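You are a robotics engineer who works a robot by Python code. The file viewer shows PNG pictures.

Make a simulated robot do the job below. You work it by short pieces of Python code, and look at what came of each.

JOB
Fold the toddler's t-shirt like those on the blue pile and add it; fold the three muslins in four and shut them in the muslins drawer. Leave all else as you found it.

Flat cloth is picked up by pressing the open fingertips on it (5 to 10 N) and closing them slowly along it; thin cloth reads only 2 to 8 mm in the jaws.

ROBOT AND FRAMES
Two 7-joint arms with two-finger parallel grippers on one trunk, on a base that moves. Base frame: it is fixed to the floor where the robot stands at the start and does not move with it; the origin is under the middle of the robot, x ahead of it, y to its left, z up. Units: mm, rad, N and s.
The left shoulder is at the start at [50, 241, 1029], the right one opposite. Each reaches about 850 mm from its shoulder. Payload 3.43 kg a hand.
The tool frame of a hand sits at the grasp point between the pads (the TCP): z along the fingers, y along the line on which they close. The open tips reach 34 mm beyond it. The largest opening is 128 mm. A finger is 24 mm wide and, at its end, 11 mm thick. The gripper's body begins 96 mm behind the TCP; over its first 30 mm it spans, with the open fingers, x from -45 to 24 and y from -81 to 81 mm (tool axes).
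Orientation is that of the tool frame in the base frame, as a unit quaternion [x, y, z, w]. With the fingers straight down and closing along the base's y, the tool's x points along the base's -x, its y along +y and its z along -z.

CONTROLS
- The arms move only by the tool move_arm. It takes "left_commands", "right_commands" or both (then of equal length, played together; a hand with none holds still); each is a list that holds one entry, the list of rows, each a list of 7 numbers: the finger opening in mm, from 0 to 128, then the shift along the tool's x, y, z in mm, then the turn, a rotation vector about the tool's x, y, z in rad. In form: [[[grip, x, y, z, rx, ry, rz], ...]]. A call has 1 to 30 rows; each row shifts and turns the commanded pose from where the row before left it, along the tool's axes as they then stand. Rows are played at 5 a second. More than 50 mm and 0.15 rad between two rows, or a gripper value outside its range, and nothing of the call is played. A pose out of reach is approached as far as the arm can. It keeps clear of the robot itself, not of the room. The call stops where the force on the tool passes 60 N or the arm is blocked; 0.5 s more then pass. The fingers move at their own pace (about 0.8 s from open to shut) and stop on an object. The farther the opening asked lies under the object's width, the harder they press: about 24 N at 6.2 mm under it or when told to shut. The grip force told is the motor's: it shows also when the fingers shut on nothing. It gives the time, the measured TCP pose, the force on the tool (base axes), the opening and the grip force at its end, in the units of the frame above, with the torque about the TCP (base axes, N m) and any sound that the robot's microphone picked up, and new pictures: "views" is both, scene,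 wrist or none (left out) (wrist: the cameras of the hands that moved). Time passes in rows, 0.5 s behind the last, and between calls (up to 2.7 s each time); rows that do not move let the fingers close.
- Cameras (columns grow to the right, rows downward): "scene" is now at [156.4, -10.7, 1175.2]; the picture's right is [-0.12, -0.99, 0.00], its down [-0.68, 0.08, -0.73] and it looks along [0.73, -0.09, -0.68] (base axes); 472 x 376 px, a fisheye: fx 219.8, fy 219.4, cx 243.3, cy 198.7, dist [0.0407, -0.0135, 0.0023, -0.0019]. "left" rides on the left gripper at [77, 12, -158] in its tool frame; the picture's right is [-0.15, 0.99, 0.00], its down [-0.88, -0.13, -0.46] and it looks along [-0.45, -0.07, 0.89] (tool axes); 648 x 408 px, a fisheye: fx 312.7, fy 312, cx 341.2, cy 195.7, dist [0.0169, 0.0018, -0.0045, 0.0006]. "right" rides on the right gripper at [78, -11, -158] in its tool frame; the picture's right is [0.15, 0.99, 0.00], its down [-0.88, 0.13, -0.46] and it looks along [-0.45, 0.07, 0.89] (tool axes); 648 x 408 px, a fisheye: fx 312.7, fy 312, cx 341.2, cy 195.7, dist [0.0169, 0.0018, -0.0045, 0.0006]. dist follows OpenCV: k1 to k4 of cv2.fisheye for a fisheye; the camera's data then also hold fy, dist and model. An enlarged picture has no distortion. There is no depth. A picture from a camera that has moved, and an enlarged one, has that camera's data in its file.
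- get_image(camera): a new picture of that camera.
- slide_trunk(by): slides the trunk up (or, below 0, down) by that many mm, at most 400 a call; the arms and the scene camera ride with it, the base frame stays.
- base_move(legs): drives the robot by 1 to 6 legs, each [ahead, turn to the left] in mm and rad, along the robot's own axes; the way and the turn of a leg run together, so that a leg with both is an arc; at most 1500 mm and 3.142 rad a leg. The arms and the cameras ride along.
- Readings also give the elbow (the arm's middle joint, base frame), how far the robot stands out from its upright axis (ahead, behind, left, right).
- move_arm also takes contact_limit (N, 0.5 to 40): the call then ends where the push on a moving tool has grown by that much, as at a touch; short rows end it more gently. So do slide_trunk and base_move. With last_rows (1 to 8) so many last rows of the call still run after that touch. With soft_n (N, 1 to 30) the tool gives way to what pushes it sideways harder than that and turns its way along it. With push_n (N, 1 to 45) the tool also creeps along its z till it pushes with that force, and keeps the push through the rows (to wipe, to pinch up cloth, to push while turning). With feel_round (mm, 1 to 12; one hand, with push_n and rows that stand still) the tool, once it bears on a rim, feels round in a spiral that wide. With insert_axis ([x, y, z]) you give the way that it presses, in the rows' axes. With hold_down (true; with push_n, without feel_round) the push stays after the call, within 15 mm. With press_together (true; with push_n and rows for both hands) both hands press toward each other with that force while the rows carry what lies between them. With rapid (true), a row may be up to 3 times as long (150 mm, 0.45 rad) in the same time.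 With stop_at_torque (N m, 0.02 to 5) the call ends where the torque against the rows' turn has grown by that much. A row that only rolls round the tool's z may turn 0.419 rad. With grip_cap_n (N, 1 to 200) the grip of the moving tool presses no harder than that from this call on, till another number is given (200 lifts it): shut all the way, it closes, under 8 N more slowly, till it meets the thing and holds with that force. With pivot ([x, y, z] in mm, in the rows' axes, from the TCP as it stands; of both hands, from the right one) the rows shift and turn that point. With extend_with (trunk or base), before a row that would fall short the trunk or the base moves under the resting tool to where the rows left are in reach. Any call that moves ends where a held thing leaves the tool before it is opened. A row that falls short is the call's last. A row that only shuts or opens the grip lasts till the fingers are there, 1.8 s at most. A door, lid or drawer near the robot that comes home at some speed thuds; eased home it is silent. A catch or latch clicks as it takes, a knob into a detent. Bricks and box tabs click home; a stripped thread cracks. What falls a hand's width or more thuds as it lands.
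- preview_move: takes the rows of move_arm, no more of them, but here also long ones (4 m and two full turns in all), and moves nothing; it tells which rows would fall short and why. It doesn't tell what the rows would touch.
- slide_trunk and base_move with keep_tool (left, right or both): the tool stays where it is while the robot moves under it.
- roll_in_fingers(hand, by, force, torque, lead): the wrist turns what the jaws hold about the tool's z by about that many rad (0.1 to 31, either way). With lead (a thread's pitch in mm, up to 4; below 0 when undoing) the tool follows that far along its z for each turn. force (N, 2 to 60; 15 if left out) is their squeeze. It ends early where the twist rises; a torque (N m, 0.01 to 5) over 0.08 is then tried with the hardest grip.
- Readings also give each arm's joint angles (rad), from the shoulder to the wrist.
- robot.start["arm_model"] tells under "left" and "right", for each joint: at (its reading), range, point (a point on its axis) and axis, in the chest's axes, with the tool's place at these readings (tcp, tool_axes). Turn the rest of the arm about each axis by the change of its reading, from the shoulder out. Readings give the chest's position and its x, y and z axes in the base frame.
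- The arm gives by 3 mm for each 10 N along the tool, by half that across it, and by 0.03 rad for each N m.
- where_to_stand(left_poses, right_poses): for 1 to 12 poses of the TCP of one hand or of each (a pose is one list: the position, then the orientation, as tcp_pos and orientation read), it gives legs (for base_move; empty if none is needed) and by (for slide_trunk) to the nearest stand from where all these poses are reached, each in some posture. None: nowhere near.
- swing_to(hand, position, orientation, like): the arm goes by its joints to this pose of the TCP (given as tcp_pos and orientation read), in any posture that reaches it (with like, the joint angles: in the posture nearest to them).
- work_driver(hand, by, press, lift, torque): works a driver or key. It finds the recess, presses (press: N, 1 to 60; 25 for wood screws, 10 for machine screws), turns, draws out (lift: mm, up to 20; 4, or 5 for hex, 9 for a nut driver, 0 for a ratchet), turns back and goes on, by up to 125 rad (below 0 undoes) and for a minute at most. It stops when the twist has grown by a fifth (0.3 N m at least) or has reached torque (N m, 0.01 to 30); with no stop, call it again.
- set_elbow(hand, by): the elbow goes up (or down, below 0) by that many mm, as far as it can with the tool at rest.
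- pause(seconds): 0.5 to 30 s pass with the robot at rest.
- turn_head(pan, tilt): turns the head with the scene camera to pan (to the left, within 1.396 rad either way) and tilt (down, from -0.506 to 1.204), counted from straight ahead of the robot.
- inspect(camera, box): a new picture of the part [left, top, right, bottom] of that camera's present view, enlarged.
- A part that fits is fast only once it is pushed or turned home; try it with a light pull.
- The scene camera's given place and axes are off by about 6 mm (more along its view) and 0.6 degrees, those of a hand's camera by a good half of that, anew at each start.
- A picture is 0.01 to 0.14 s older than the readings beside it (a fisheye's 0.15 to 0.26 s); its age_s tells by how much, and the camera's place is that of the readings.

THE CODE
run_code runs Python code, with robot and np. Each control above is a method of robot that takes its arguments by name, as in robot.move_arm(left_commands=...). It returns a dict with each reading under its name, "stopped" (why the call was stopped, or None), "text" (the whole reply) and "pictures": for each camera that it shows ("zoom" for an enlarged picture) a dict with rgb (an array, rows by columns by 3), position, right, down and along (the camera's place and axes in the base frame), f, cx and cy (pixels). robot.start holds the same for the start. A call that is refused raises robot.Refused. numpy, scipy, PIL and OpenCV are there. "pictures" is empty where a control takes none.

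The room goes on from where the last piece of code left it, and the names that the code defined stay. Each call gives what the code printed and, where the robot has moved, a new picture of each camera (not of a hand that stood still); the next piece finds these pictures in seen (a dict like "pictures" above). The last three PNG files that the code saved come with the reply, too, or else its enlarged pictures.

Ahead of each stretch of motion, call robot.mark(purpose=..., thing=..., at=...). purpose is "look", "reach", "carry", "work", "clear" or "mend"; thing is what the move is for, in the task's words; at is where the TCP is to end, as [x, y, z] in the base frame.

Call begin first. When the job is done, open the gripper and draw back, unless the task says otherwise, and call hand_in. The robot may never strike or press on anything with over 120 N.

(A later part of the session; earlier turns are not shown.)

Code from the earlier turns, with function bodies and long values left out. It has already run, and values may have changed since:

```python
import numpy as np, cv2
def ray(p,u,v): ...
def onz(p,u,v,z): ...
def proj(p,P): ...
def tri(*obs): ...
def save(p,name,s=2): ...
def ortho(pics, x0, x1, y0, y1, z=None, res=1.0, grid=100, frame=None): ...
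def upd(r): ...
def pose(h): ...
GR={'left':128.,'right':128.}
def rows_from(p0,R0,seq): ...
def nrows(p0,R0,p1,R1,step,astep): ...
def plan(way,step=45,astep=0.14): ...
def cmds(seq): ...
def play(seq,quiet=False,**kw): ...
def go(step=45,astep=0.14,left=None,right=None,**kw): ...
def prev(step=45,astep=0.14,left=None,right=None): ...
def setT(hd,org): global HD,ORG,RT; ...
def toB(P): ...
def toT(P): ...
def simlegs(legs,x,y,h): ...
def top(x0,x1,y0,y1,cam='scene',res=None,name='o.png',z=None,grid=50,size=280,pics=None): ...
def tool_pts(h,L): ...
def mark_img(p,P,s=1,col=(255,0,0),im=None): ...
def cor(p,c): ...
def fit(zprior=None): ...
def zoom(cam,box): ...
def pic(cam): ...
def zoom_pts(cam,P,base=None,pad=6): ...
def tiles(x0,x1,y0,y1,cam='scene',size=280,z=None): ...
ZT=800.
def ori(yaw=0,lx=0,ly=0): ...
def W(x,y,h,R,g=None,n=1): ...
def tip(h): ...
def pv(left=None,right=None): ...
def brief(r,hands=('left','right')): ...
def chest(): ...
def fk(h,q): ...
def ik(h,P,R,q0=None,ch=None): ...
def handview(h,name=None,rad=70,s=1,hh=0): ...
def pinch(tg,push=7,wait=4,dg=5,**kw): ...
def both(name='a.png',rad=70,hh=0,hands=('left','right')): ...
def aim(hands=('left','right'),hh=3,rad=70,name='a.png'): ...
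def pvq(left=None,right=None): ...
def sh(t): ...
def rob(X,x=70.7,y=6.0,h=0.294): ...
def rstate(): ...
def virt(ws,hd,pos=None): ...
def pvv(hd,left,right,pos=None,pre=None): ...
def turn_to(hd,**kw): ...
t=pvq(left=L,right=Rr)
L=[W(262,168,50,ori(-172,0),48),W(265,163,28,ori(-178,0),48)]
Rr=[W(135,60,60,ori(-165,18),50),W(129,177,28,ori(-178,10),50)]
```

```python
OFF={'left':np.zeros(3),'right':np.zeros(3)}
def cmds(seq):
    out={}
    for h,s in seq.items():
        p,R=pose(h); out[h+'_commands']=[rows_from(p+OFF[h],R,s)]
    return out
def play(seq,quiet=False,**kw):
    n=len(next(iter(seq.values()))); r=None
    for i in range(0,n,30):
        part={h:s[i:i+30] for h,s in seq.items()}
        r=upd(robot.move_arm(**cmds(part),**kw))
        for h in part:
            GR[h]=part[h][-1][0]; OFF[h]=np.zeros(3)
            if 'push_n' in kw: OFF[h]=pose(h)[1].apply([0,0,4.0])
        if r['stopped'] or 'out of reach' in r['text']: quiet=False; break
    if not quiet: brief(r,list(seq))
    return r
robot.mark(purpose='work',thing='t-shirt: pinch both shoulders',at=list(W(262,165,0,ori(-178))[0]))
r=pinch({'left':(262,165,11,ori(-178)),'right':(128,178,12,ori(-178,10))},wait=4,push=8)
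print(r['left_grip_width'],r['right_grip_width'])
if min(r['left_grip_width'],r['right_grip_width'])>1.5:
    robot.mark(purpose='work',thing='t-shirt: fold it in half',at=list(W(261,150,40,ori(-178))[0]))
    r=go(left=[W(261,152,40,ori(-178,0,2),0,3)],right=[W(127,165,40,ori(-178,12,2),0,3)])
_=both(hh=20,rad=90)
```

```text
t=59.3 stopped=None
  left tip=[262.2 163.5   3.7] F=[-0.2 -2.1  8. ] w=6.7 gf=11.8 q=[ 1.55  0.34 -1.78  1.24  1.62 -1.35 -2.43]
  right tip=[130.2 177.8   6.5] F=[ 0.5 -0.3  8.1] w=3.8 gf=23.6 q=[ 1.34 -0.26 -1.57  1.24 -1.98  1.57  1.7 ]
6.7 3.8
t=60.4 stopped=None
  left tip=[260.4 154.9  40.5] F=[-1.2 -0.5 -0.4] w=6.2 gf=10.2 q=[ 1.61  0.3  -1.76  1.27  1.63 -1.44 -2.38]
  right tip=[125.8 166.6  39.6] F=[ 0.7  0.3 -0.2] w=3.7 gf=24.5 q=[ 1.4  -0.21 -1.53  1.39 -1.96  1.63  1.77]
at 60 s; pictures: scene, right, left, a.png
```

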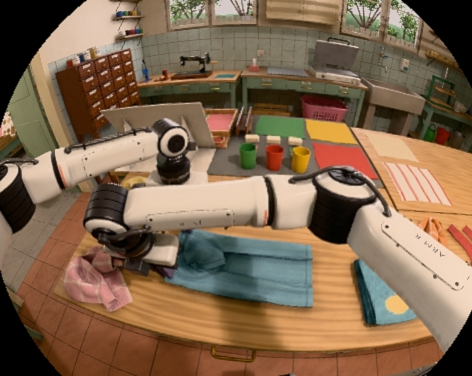

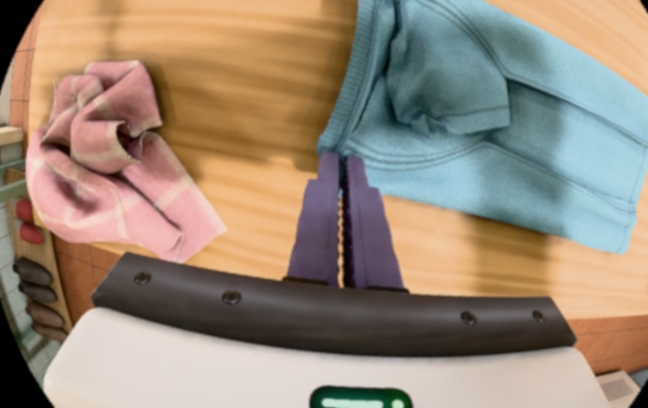

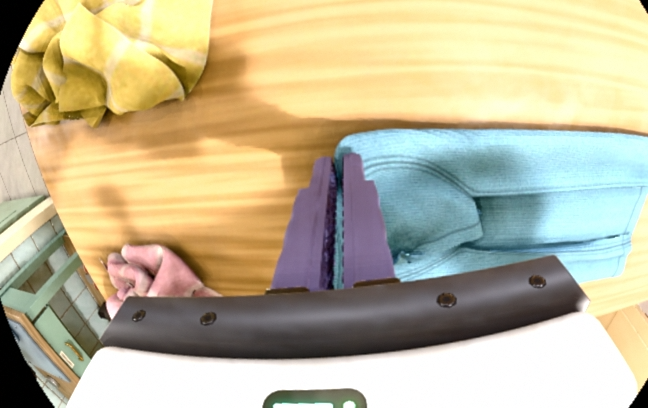

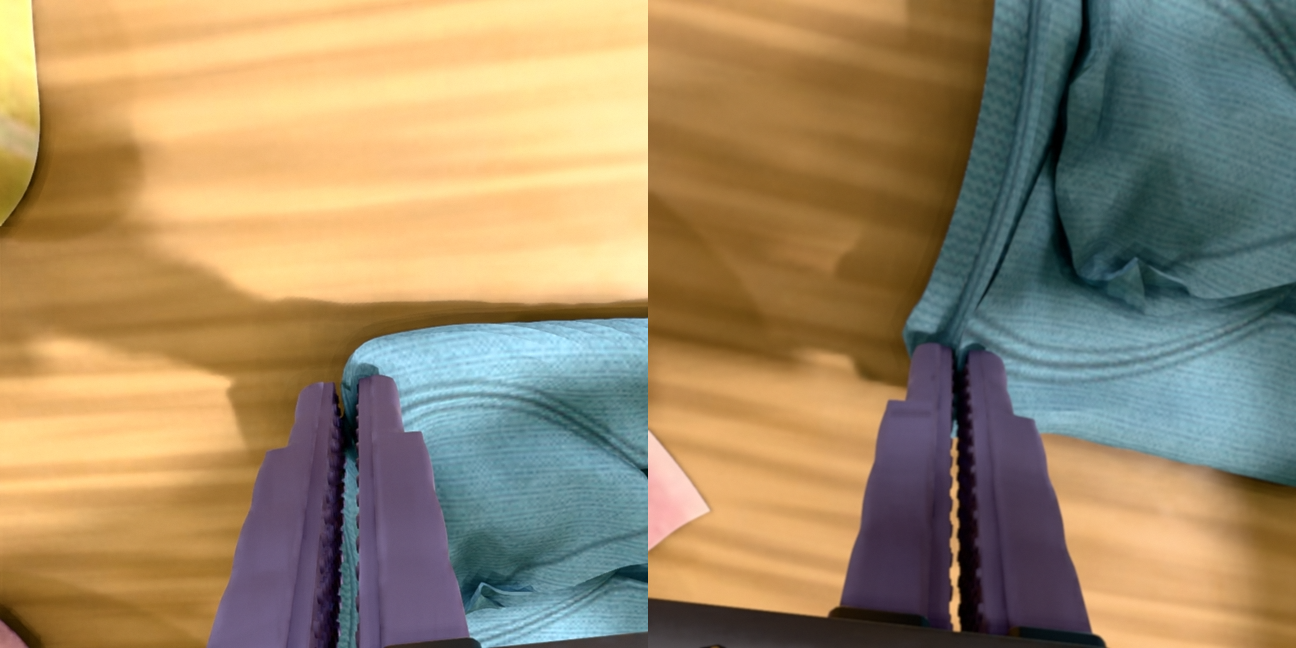

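```python
_=top(40,340,-260,40,z=806,res=0.5,grid=20)
L=[W(259,105,82,ori(-178,0,5),0),W(255,35,104,ori(-178,0,8),0),W(253,-15,104,ori(-178,0,10),0)]
Rr=[W(125,116,82,ori(-178,14,5),0),W(121,44,104,ori(-178,16,8),0),W(119,-8,104,ori(-178,16,10),0)]
t=pvq(left=L,right=Rr); print(t)
if 'every' in t:
    robot.mark(purpose='work',thing='t-shirt: fold it in half',at=list(W(244,-147,25,ori(-178,0,25))[0]))
    r=go(left=L,right=Rr,step=22)
    r=turn_to(-16,keep_tool='both'); brief(r)
    _=top(0,400,-260,260,z=806,res=0.55,name='b.png')
```

```text
every row is in reach
t=63.4 stopped=None
  left tip=[253.6 -18.1 102.3] F=[-0.6  0.3 -0.3] w=5.2 gf=23.8 q=[ 1.71 -0.24 -1.74  0.92  1.7  -1.64 -2.19]
  right tip=[117.5  -9.2 104. ] F=[ 1.3 -0.  -0.1] w=3.6 gf=23.7 q=[ 1.43  0.43 -1.4   2.26 -1.93  1.71  1.96]
turn None [-244.   -61.   -15.5]
t=68.4 stopped=None
  left tip=[253.7 -15.1 103. ] F=[-1.6 -0.1 -0.1] w=5.2 gf=23.7 q=[ 1.78  0.55 -1.79  1.64  1.7  -1.63 -1.76]
  right tip=[116.9  -9.  103.2] F=[1.1 0.4 1.1] w=3.6 gf=23.6 q=[ 1.45 -0.07 -1.44  1.86 -1.94  1.57  1.57]
at 68 s; pictures: scene, right, left, o.png, b.png
```

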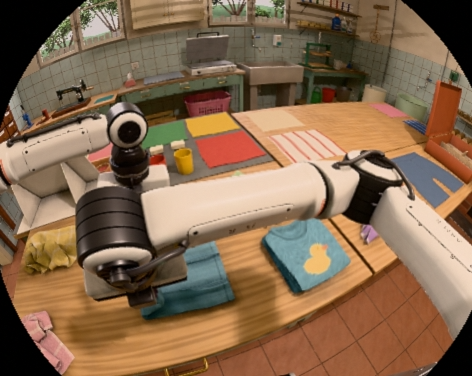

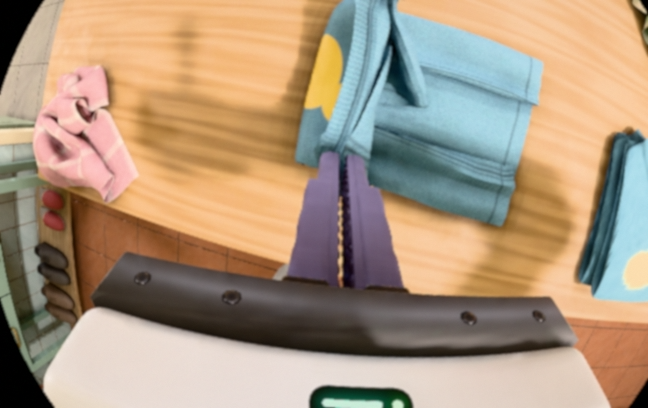

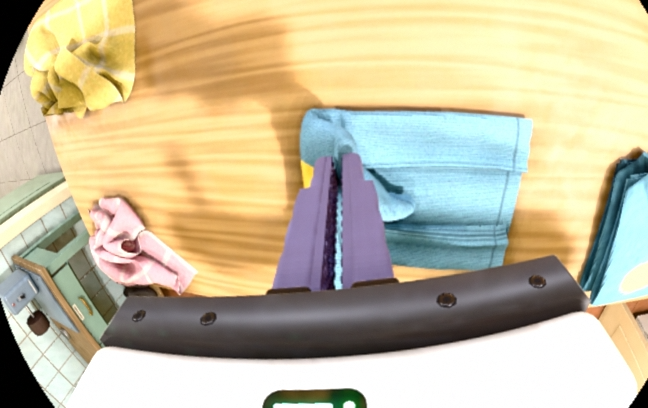

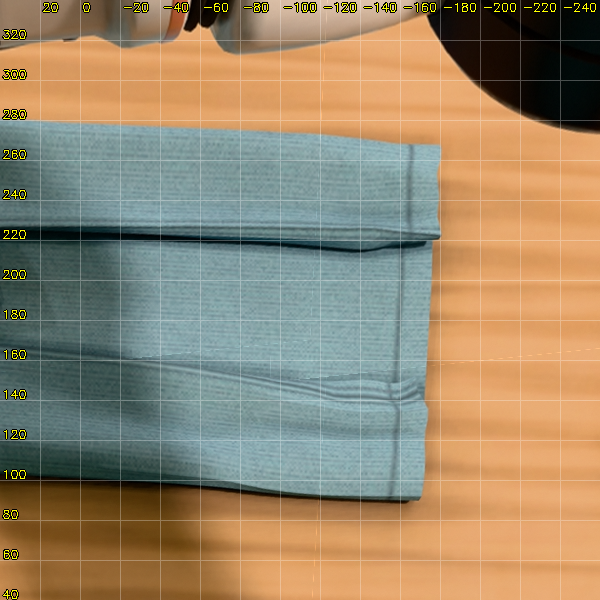

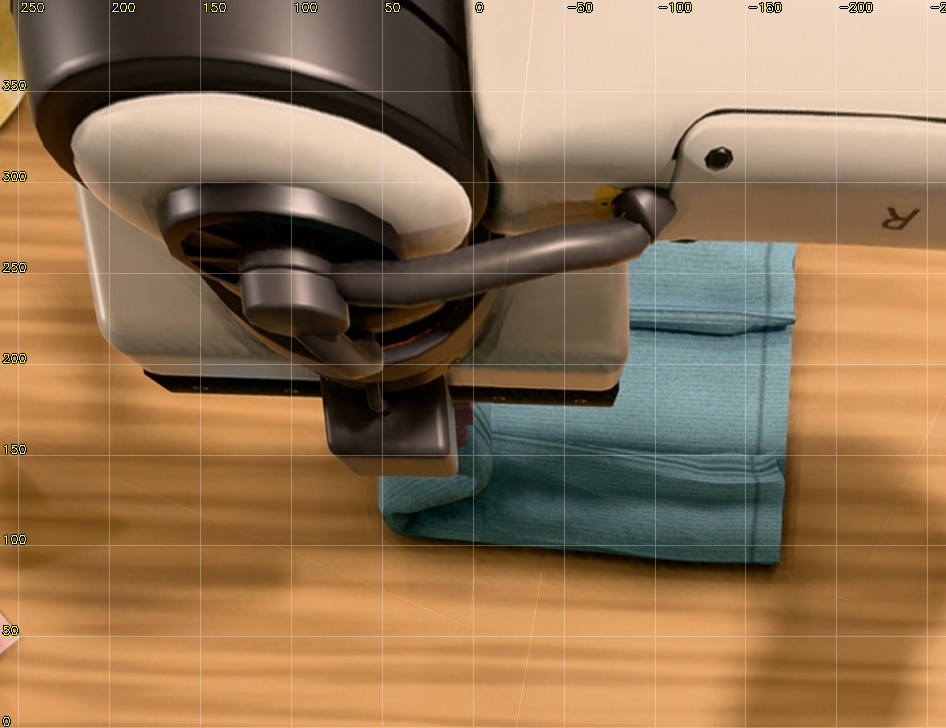

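```python
for ly in (40,33,25):
    L=[W(249,-75,92,ori(-182,0,ly*.5),0),W(246,-120,62,ori(-182,0,ly*.8),0),W(244,-143,27,ori(-182,0,ly),0,3)]
    Rr=[W(115,-67,92,ori(-182,16,ly*.5),0),W(112,-112,62,ori(-182,16,ly*.8),0),W(110,-134,29,ori(-182,14,ly),0,3)]
    t=pvq(left=L,right=Rr); print(ly,sh(t))
    if 'every' in t: break
if 'every' in t:
    robot.mark(purpose='work',thing='t-shirt: fold it in half',at=list(L[-1][0]))
    r=go(left=L,right=Rr,step=22)
    _=top(40,340,-260,100,z=815,res=0.5,grid=20,name='b.png')
    _=both(hh=15,rad=110)
```

```text
40 left hand would fall short: row 4, 5 (row 4: the arm would meet the robot's body; short by 7.0 mm and 0.017 rad; no clear posture reaches the last pose from here; it does with the base 100.0 mm ahead and 0.0 to
33 every row is in reach
t=70.7 stopped=None
  left tip=[ 243.8 -140.    27.5] F=[-0.8  0.8  0.8] w=5.1 gf=24.1 q=[ 1.52 -0.28 -1.96  0.66  1.64 -1.84 -1.98]
  right tip=[ 110.2 -131.3   29.8] F=[ 0.9 -0.1  0.1] w=3.2 gf=24.1 q=[ 1.08  0.67 -1.39  2.14 -1.95  1.03  1.17]
at 71 s; pictures: scene, right, left, b.png, a.png
```

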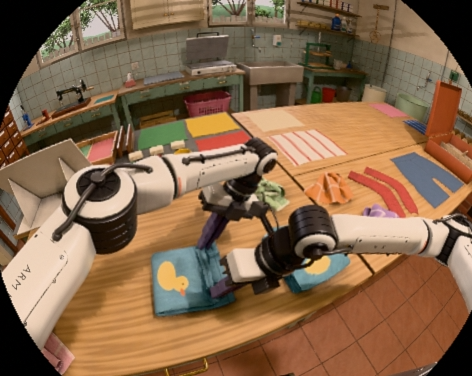

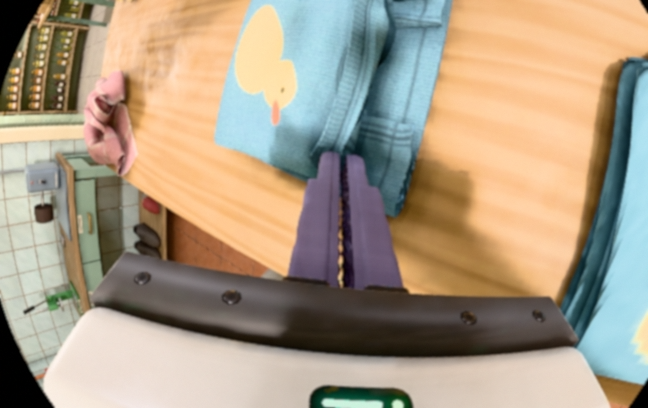

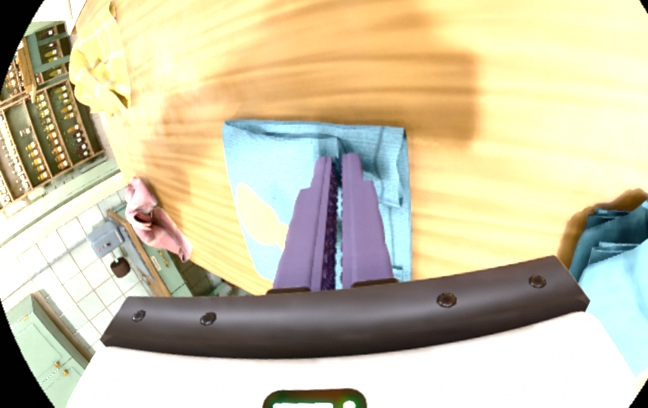

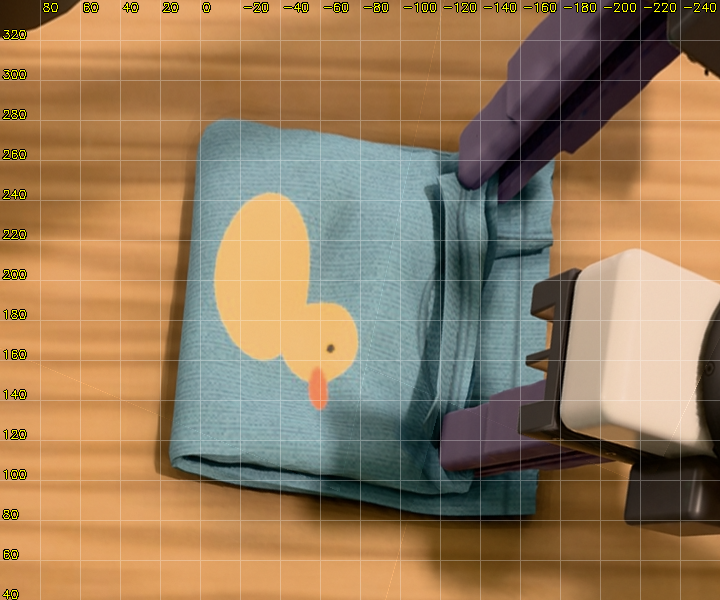

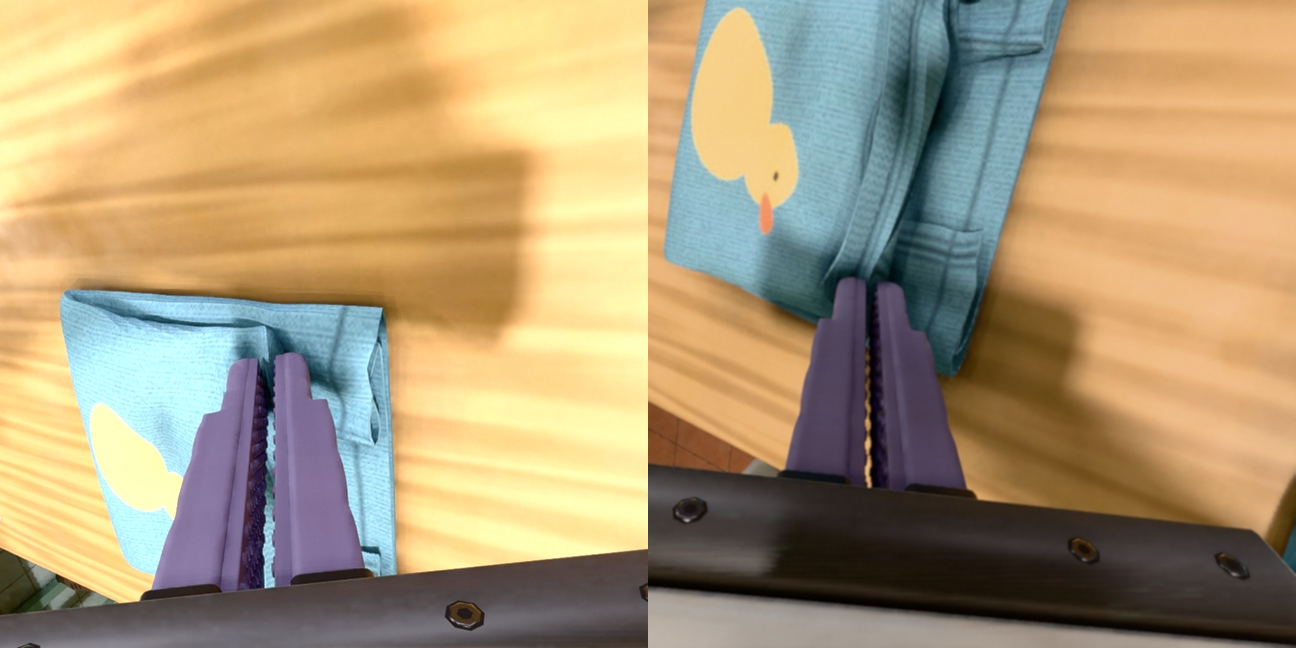

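```python
L=[W(244,-145,30,ori(-182,0,32),22,3),W(242,-172,36,ori(-182,2,22),30,3),W(242,-175,62,ori(-182,0,0),52,3)]
Rr=[W(110,-136,32,ori(-182,14,32),22,3),W(109,-163,38,ori(-182,14,22),30,3),W(110,-168,62,ori(-182,10,0),52,3)]
t=pvq(left=L,right=Rr); print(sh(t))
if 'every' in t:
    robot.mark(purpose='clear',thing='t-shirt: shoulders',at=list(L[-1][0]))
    r=go(left=L,right=Rr,step=22)
    _=top(40,340,-260,100,z=815,res=0.5,grid=20,name='b.png')
    _=top(40,340,-260,100,cam='right',z=815,res=0.5,grid=20,name='c.png')
    aim(hh=12,rad=90)
```

```text
every row is in reach
t=73.0 stopped=None
  left tip=[ 240.8 -178.5   62.2] F=[ 0.9  0.1 -0.2] w=52.0 gf=0.1 q=[ 1.66  0.19 -1.74  1.35  1.69 -1.44 -1.76]
  right tip=[ 112.  -169.5   62.3] F=[ 0.2 -0.4 -0.4] w=52.1 gf=0.1 q=[ 1.42  0.31 -1.49  2.02 -1.86  1.64  1.44]
at 73 s; pictures: scene, right, left, b.png, c.png, a.png
```

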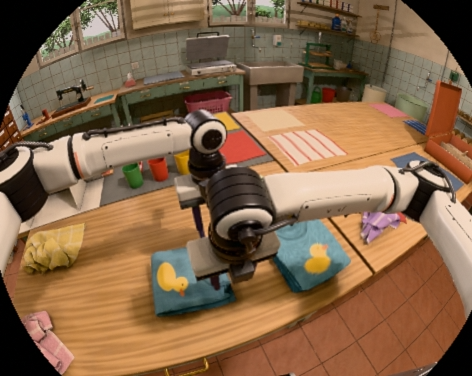

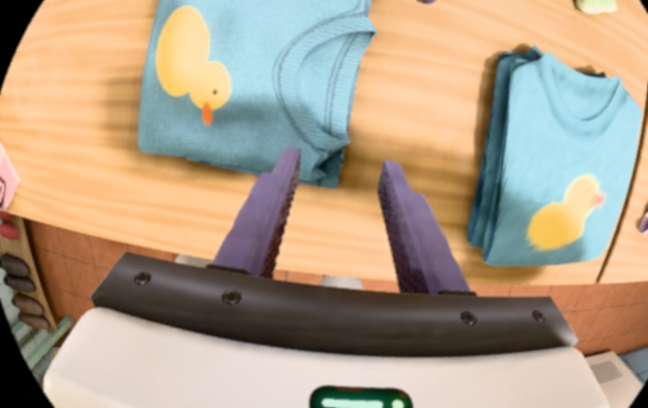

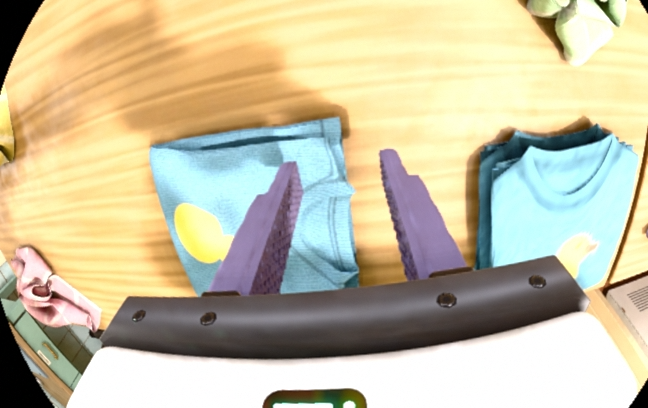

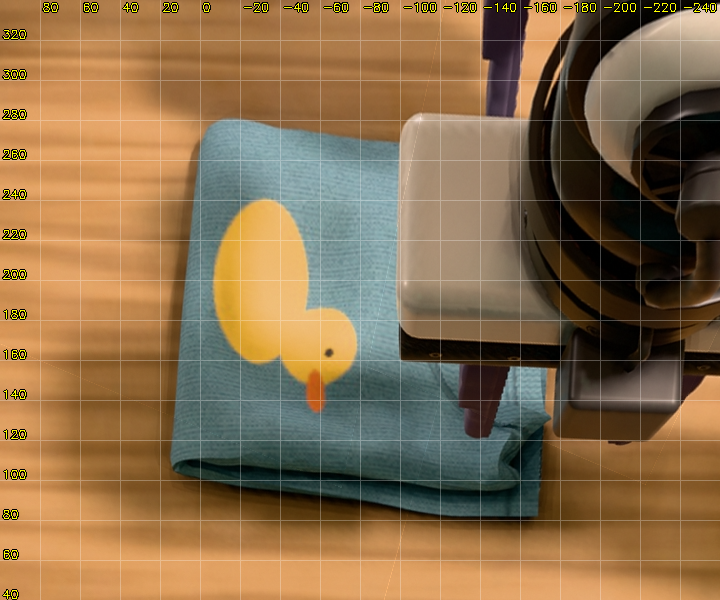

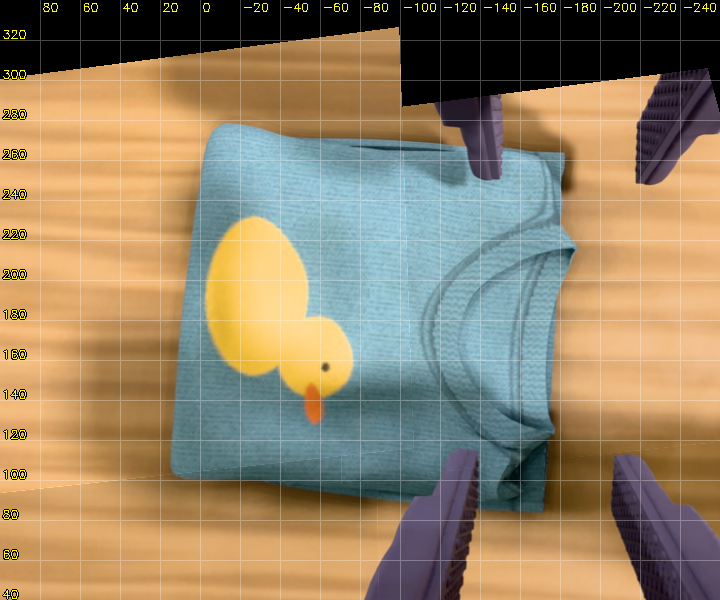

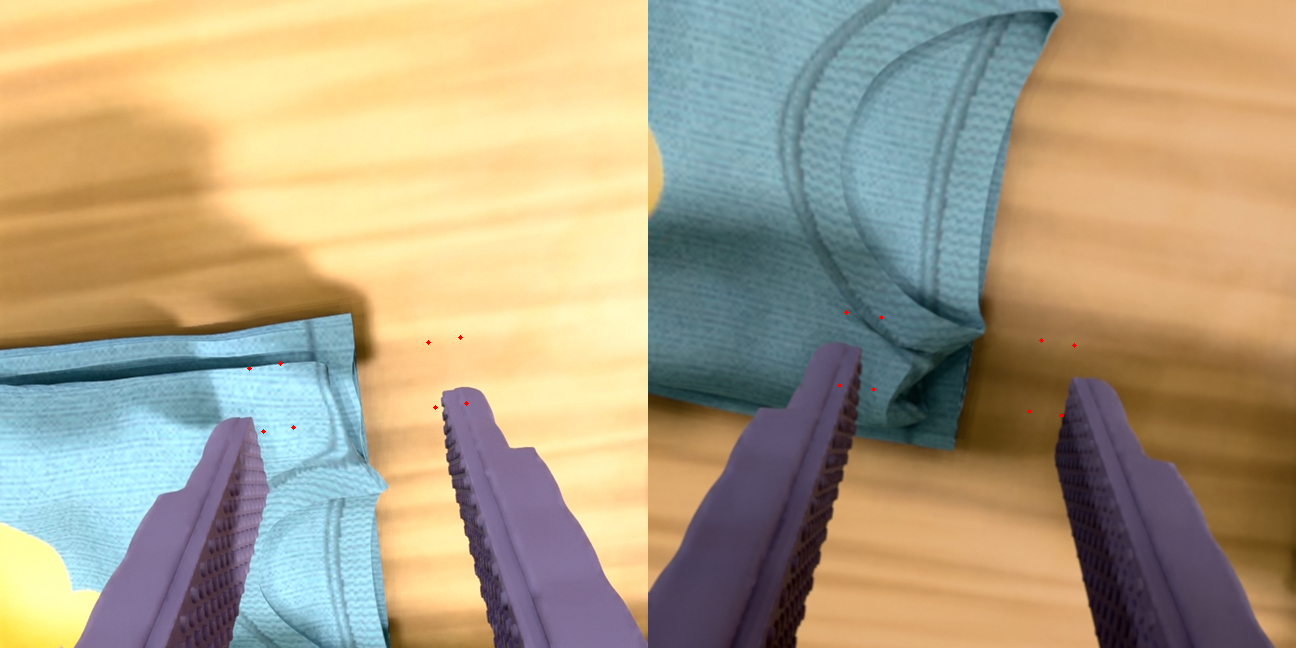

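```python
robot.mark(purpose='reach',thing='folded t-shirt: collar end',at=list(W(238,-160,5,ori(-183,0,7))[0]))
L=[W(238,-160,26,ori(-183,0,7),52)]; Rr=[W(112,-150,26,ori(-183,8,7),52)]
t=pvq(left=L+[W(238,-160,3,ori(-183,0,7))],right=Rr+[W(112,-150,3,ori(-183,8,7))]); print(sh(t))
if 'every' in t:
    r=go(left=L,right=Rr)
    aim(hh=4,rad=70)
```

```text
every row is in reach
t=73.8 stopped=None
  left tip=[ 239.8 -156.2   26.4] F=[ 0.  -0.8 -0.8] w=52.0 gf=0.1 q=[ 1.61  0.15 -1.8   1.3   1.65 -1.48 -1.78]
  right tip=[ 112.1 -150.3   24. ] F=[-1.1 -0.1  0.9] w=52.1 gf=0.1 q=[ 1.31  0.36 -1.5   2.   -1.92  1.49  1.4 ]
at 74 s; pictures: scene, right, left, a.png
```

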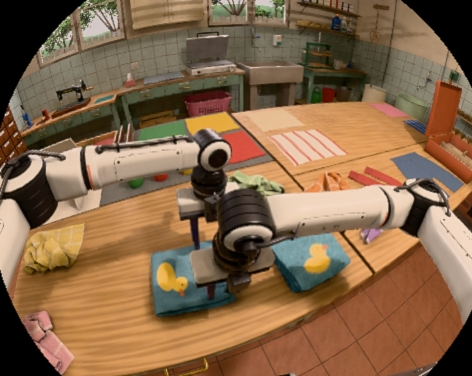

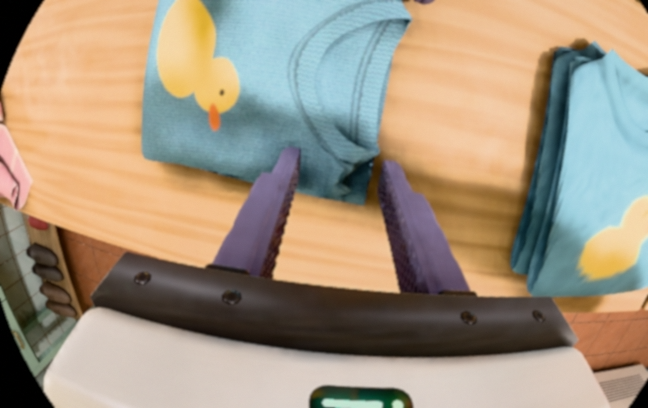

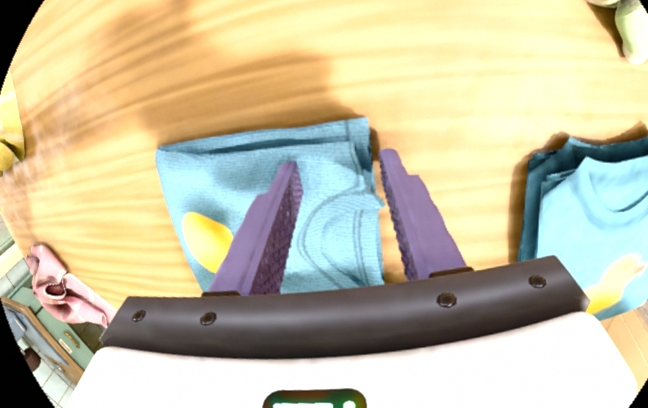

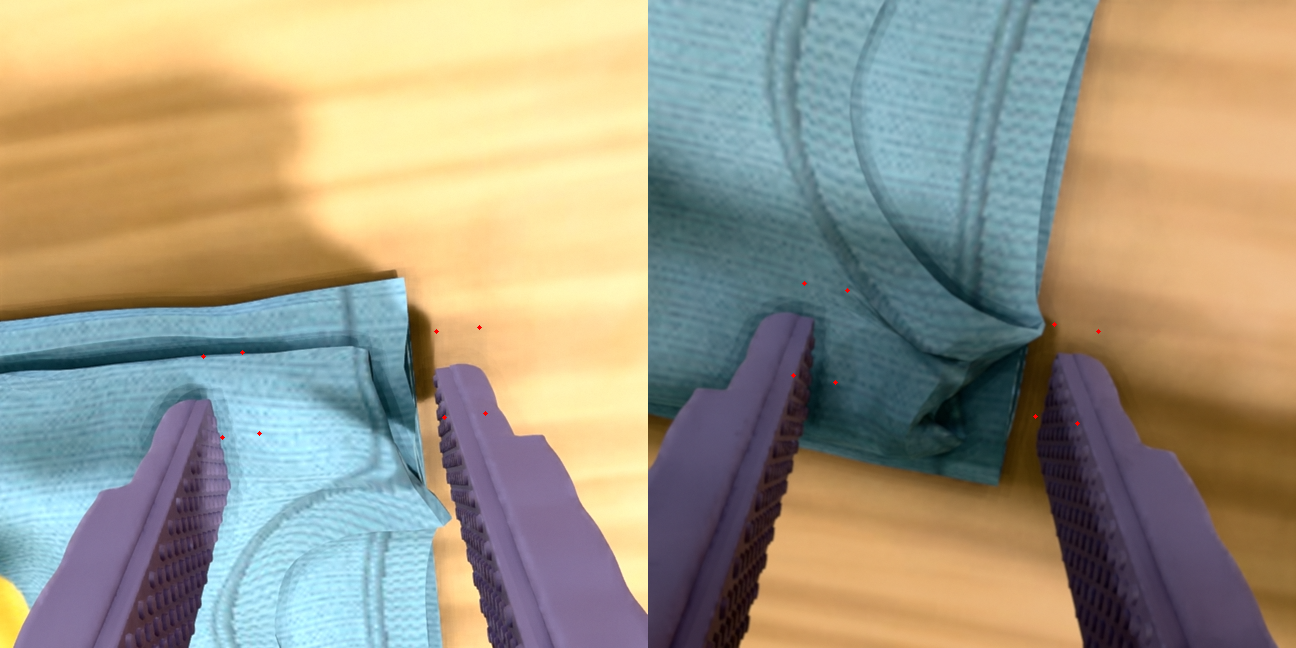

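```python
robot.mark(purpose='work',thing='folded t-shirt: pinch through all layers',at=list(W(236,-156,5,ori(-183,0,7))[0]))
r=pinch({'left':(236,-156,12,ori(-183,0,7)),'right':(112,-150,13,ori(-183,8,7))},wait=5,push=9)
if min(r['left_grip_width'],r['right_grip_width'])>1.5:
    robot.mark(purpose='carry',thing='folded t-shirt',at=list(W(235,-156,50,ori(-183,0,4))[0]))
    r=go(left=[W(235,-156,50,ori(-183,0,4),0,4)],right=[W(111,-149,50,ori(-183,9,4),0,4)])
_=both(hh=30,rad=90)
z=zoom_pts('scene',[toB([x,y,ZT+h]) for x in(60,290) for y in(-230,30) for h in(0,60)]); save(z,'b.png',1.6)
```

```text
t=80.4 stopped=stopped in row 12 (right hand): the held thing left the tool; the commanded pose is now the measured one
  left tip=[ 235.  -152.9    7.6] F=[-0.1  1.   4. ] w=22.2 gf=2.6 q=[ 1.57  0.14 -1.82  1.3   1.61 -1.47 -1.77]
  right tip=[ 113.5 -145.5    6.7] F=[-0.9 -0.1  3.5] w=22.8 gf=2.4 q=[ 1.27  0.35 -1.52  1.97 -1.96  1.46  1.39]
t=81.8 stopped=None
  left tip=[ 234.6 -157.6   51.8] F=[ 0.2 -0.4  1.2] w=8.1 gf=10.0 q=[ 1.63  0.21 -1.74  1.38  1.65 -1.5  -1.76]
  right tip=[ 111.  -151.1   52.8] F=[ 0.6 -0.7 -0.6] w=9.3 gf=23.2 q=[ 1.37  0.31 -1.47  2.   -1.87  1.59  1.44]
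at 82 s; pictures: scene, right, left, a.png, b.png
```

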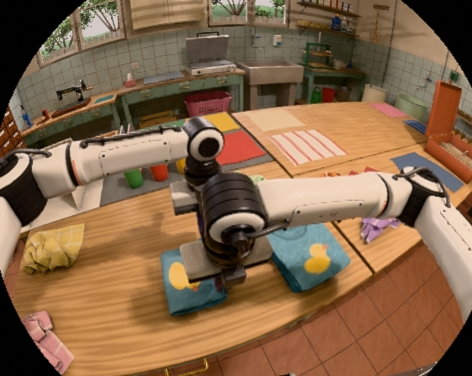

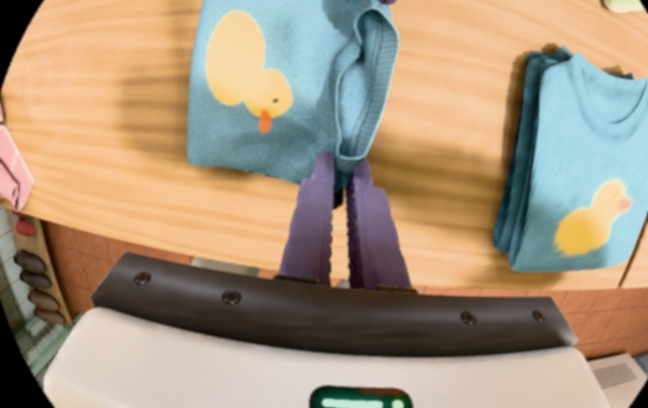

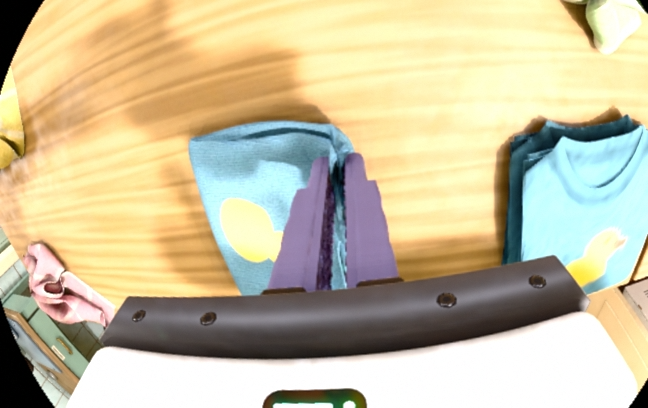

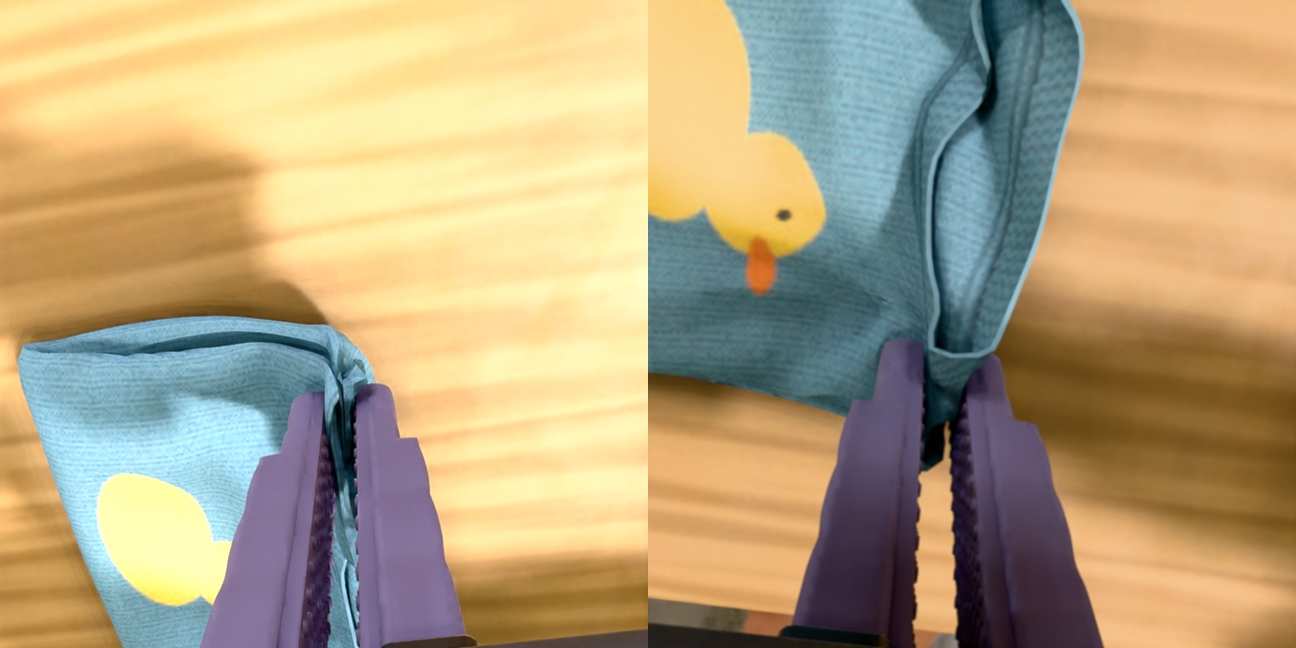

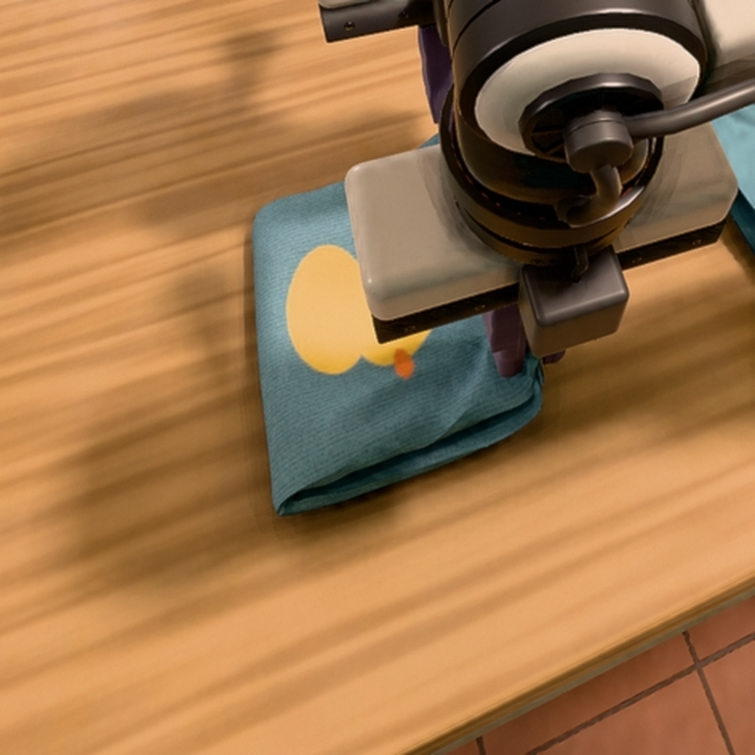

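```python
def pair(cx,cy,ang,half,h,lxl=0,lyl=0,lxr=0,lyr=0,g=0,n=1):
    """ang: direction from right hand to left hand, deg from +x; both hands yaw with it"""
    d=np.array([np.cos(np.radians(ang)),np.sin(np.radians(ang))]); c=np.array([cx,cy])
    return W(*(c+half*d),h,ori(ang-180,lxl,lyl),g,n), W(*(c-half*d),h,ori(ang-180,lxr,lyr),g,n)
ws=[pair(170,-170,0,62,130,0,0,10,0),pair(145,-240,25,62,200,0,-3,10,5),pair(100,-320,65,62,210,2,-7,8,9),pair(70,-378,90,62,200,3,-8,3,9)]
end=[pair(169,-378,90,62,50,3,-8,3,9)]
L=[w[0] for w in ws]; Rr=[w[1] for w in ws]
print(sh(pvq(left=L+[end[0][0]],right=Rr+[end[0][1]])))
print(sh(robot.preview_move(**cmds(plan({'left':L,'right':Rr},step=25)))['text']))
```

```text
every row is in reach
every row is in reach
at 82 s; pictures: scene
```

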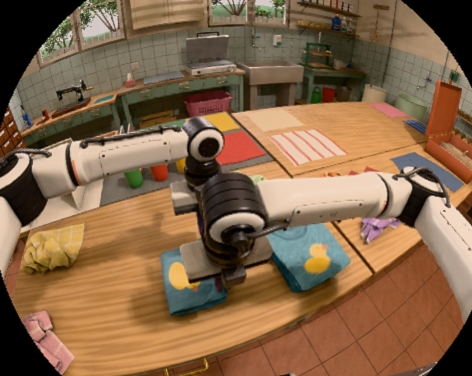

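```python
robot.mark(purpose='carry',thing='folded t-shirt to the blue pile',at=list(end[0][0][0]))
r=go(left=L,right=Rr,step=25)
_=both(hh=120,rad=130)
z=zoom_pts('scene',[toB([x,y,ZT+h]) for x in(0,240) for y in(-490,-270) for h in(0,200)]); save(z,'b.png',1.8)
```

```text
t=86.1 stopped=None
  left tip=[  72.2 -314.7  197.4] F=[-0.2 -0.4 -0.2] w=7.9 gf=9.9 q=[ 2.   -0.14 -1.63  1.43  1.93 -1.39  0.26]
  right tip=[  67.  -436.4  199.6] F=[ 0.9  1.3 -0.4] w=8.4 gf=21.5 q=[ 1.47  1.1  -1.05  1.93 -1.35  1.86 -0.96]
at 87 s; pictures: scene, right, left, a.png, b.png
```

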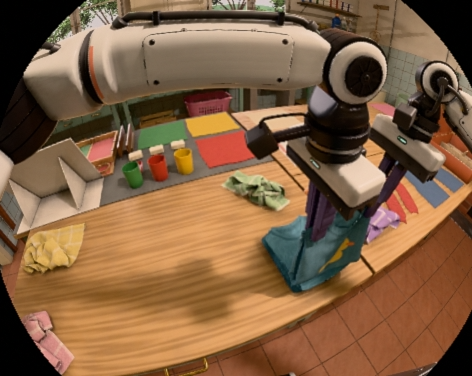

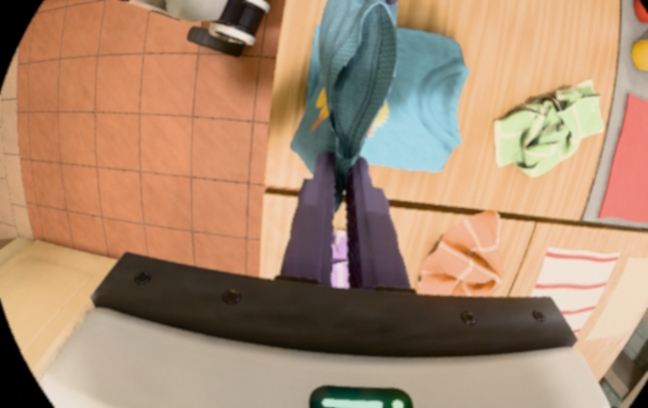

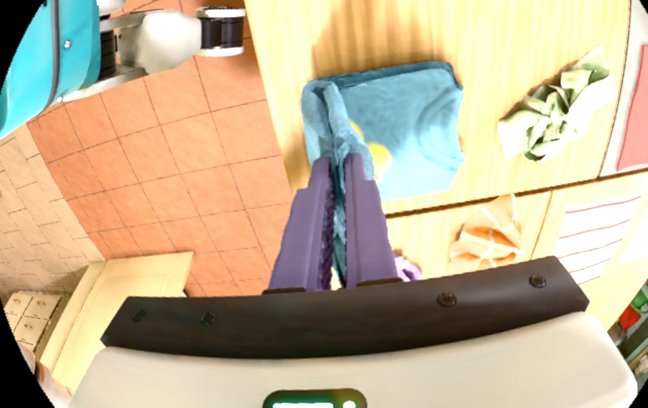

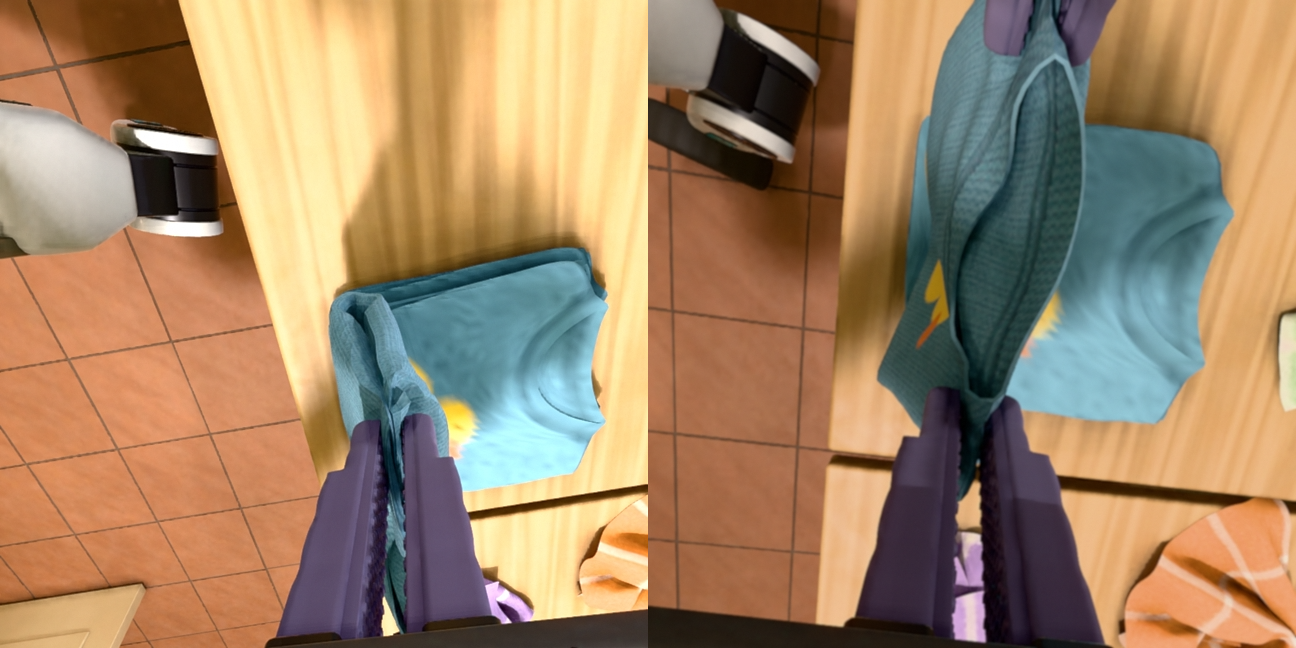

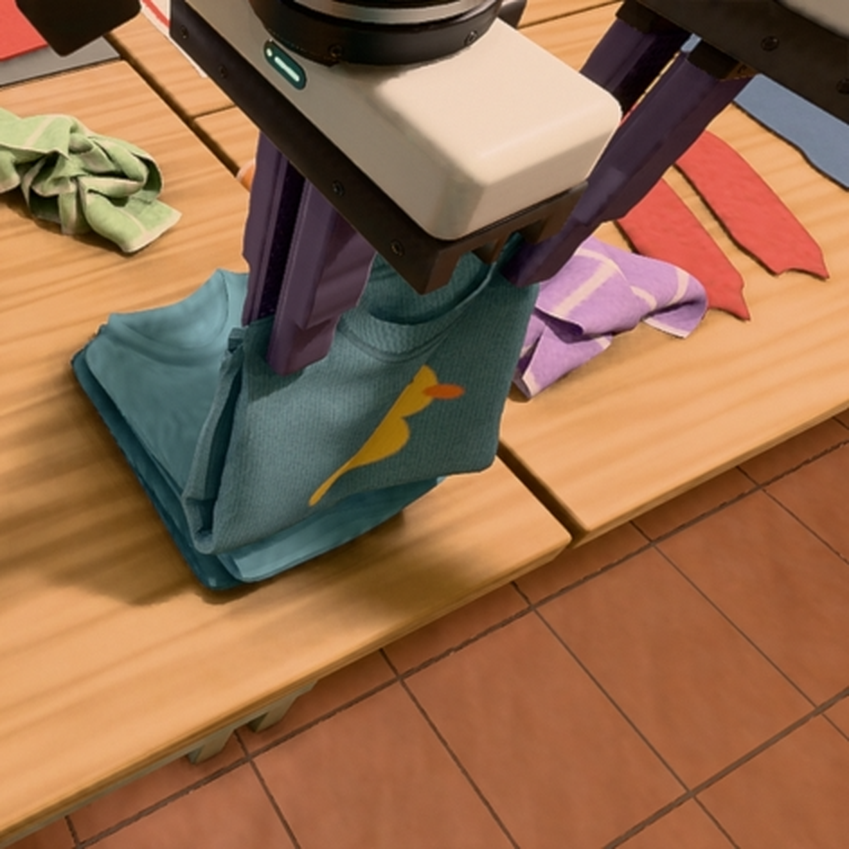

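```python
ws=[pair(88,-378,90,63,172,3,-8,3,9),pair(128,-378,90,63,135,2,-8,2,9),pair(156,-378,90,63,92,0,-8,0,9),pair(168,-378,90,63,56,0,-8,0,9)]
L=[w[0] for w in ws]; Rr=[w[1] for w in ws]
t=pvq(left=L,right=Rr); print(sh(t))
if 'every' in t:
    robot.mark(purpose='carry',thing='folded t-shirt onto the blue pile',at=list(L[-1][0]))
    r=go(left=L,right=Rr,step=16)
    _=top(-20,280,-520,-240,cam='left',z=848,res=0.45,grid=20,name='a.png')
    _=top(-20,280,-520,-240,cam='right',z=848,res=0.45,grid=20,name='c.png')
    z=zoom_pts('scene',[toB([x,y,ZT+h]) for x in(0,240) for y in(-490,-270) for h in(0,100)]); save(z,'b.png',1.8)
```

```text
every row is in reach
t=90.0 stopped=None
  left tip=[ 168.9 -314.4   61.3] F=[ 0.3 -1.5  3. ] w=8.0 gf=9.9 q=[ 1.71 -0.13 -1.83  1.19  1.8  -1.23 -0.02]
  right tip=[ 171.5 -444.    57.8] F=[0.4 1.6 5.3] w=8.4 gf=21.9 q=[ 1.3   0.84 -1.25  1.52 -1.61  1.62 -1.2 ]
at 90 s; pictures: scene, right, left, a.png, c.png, b.png
```

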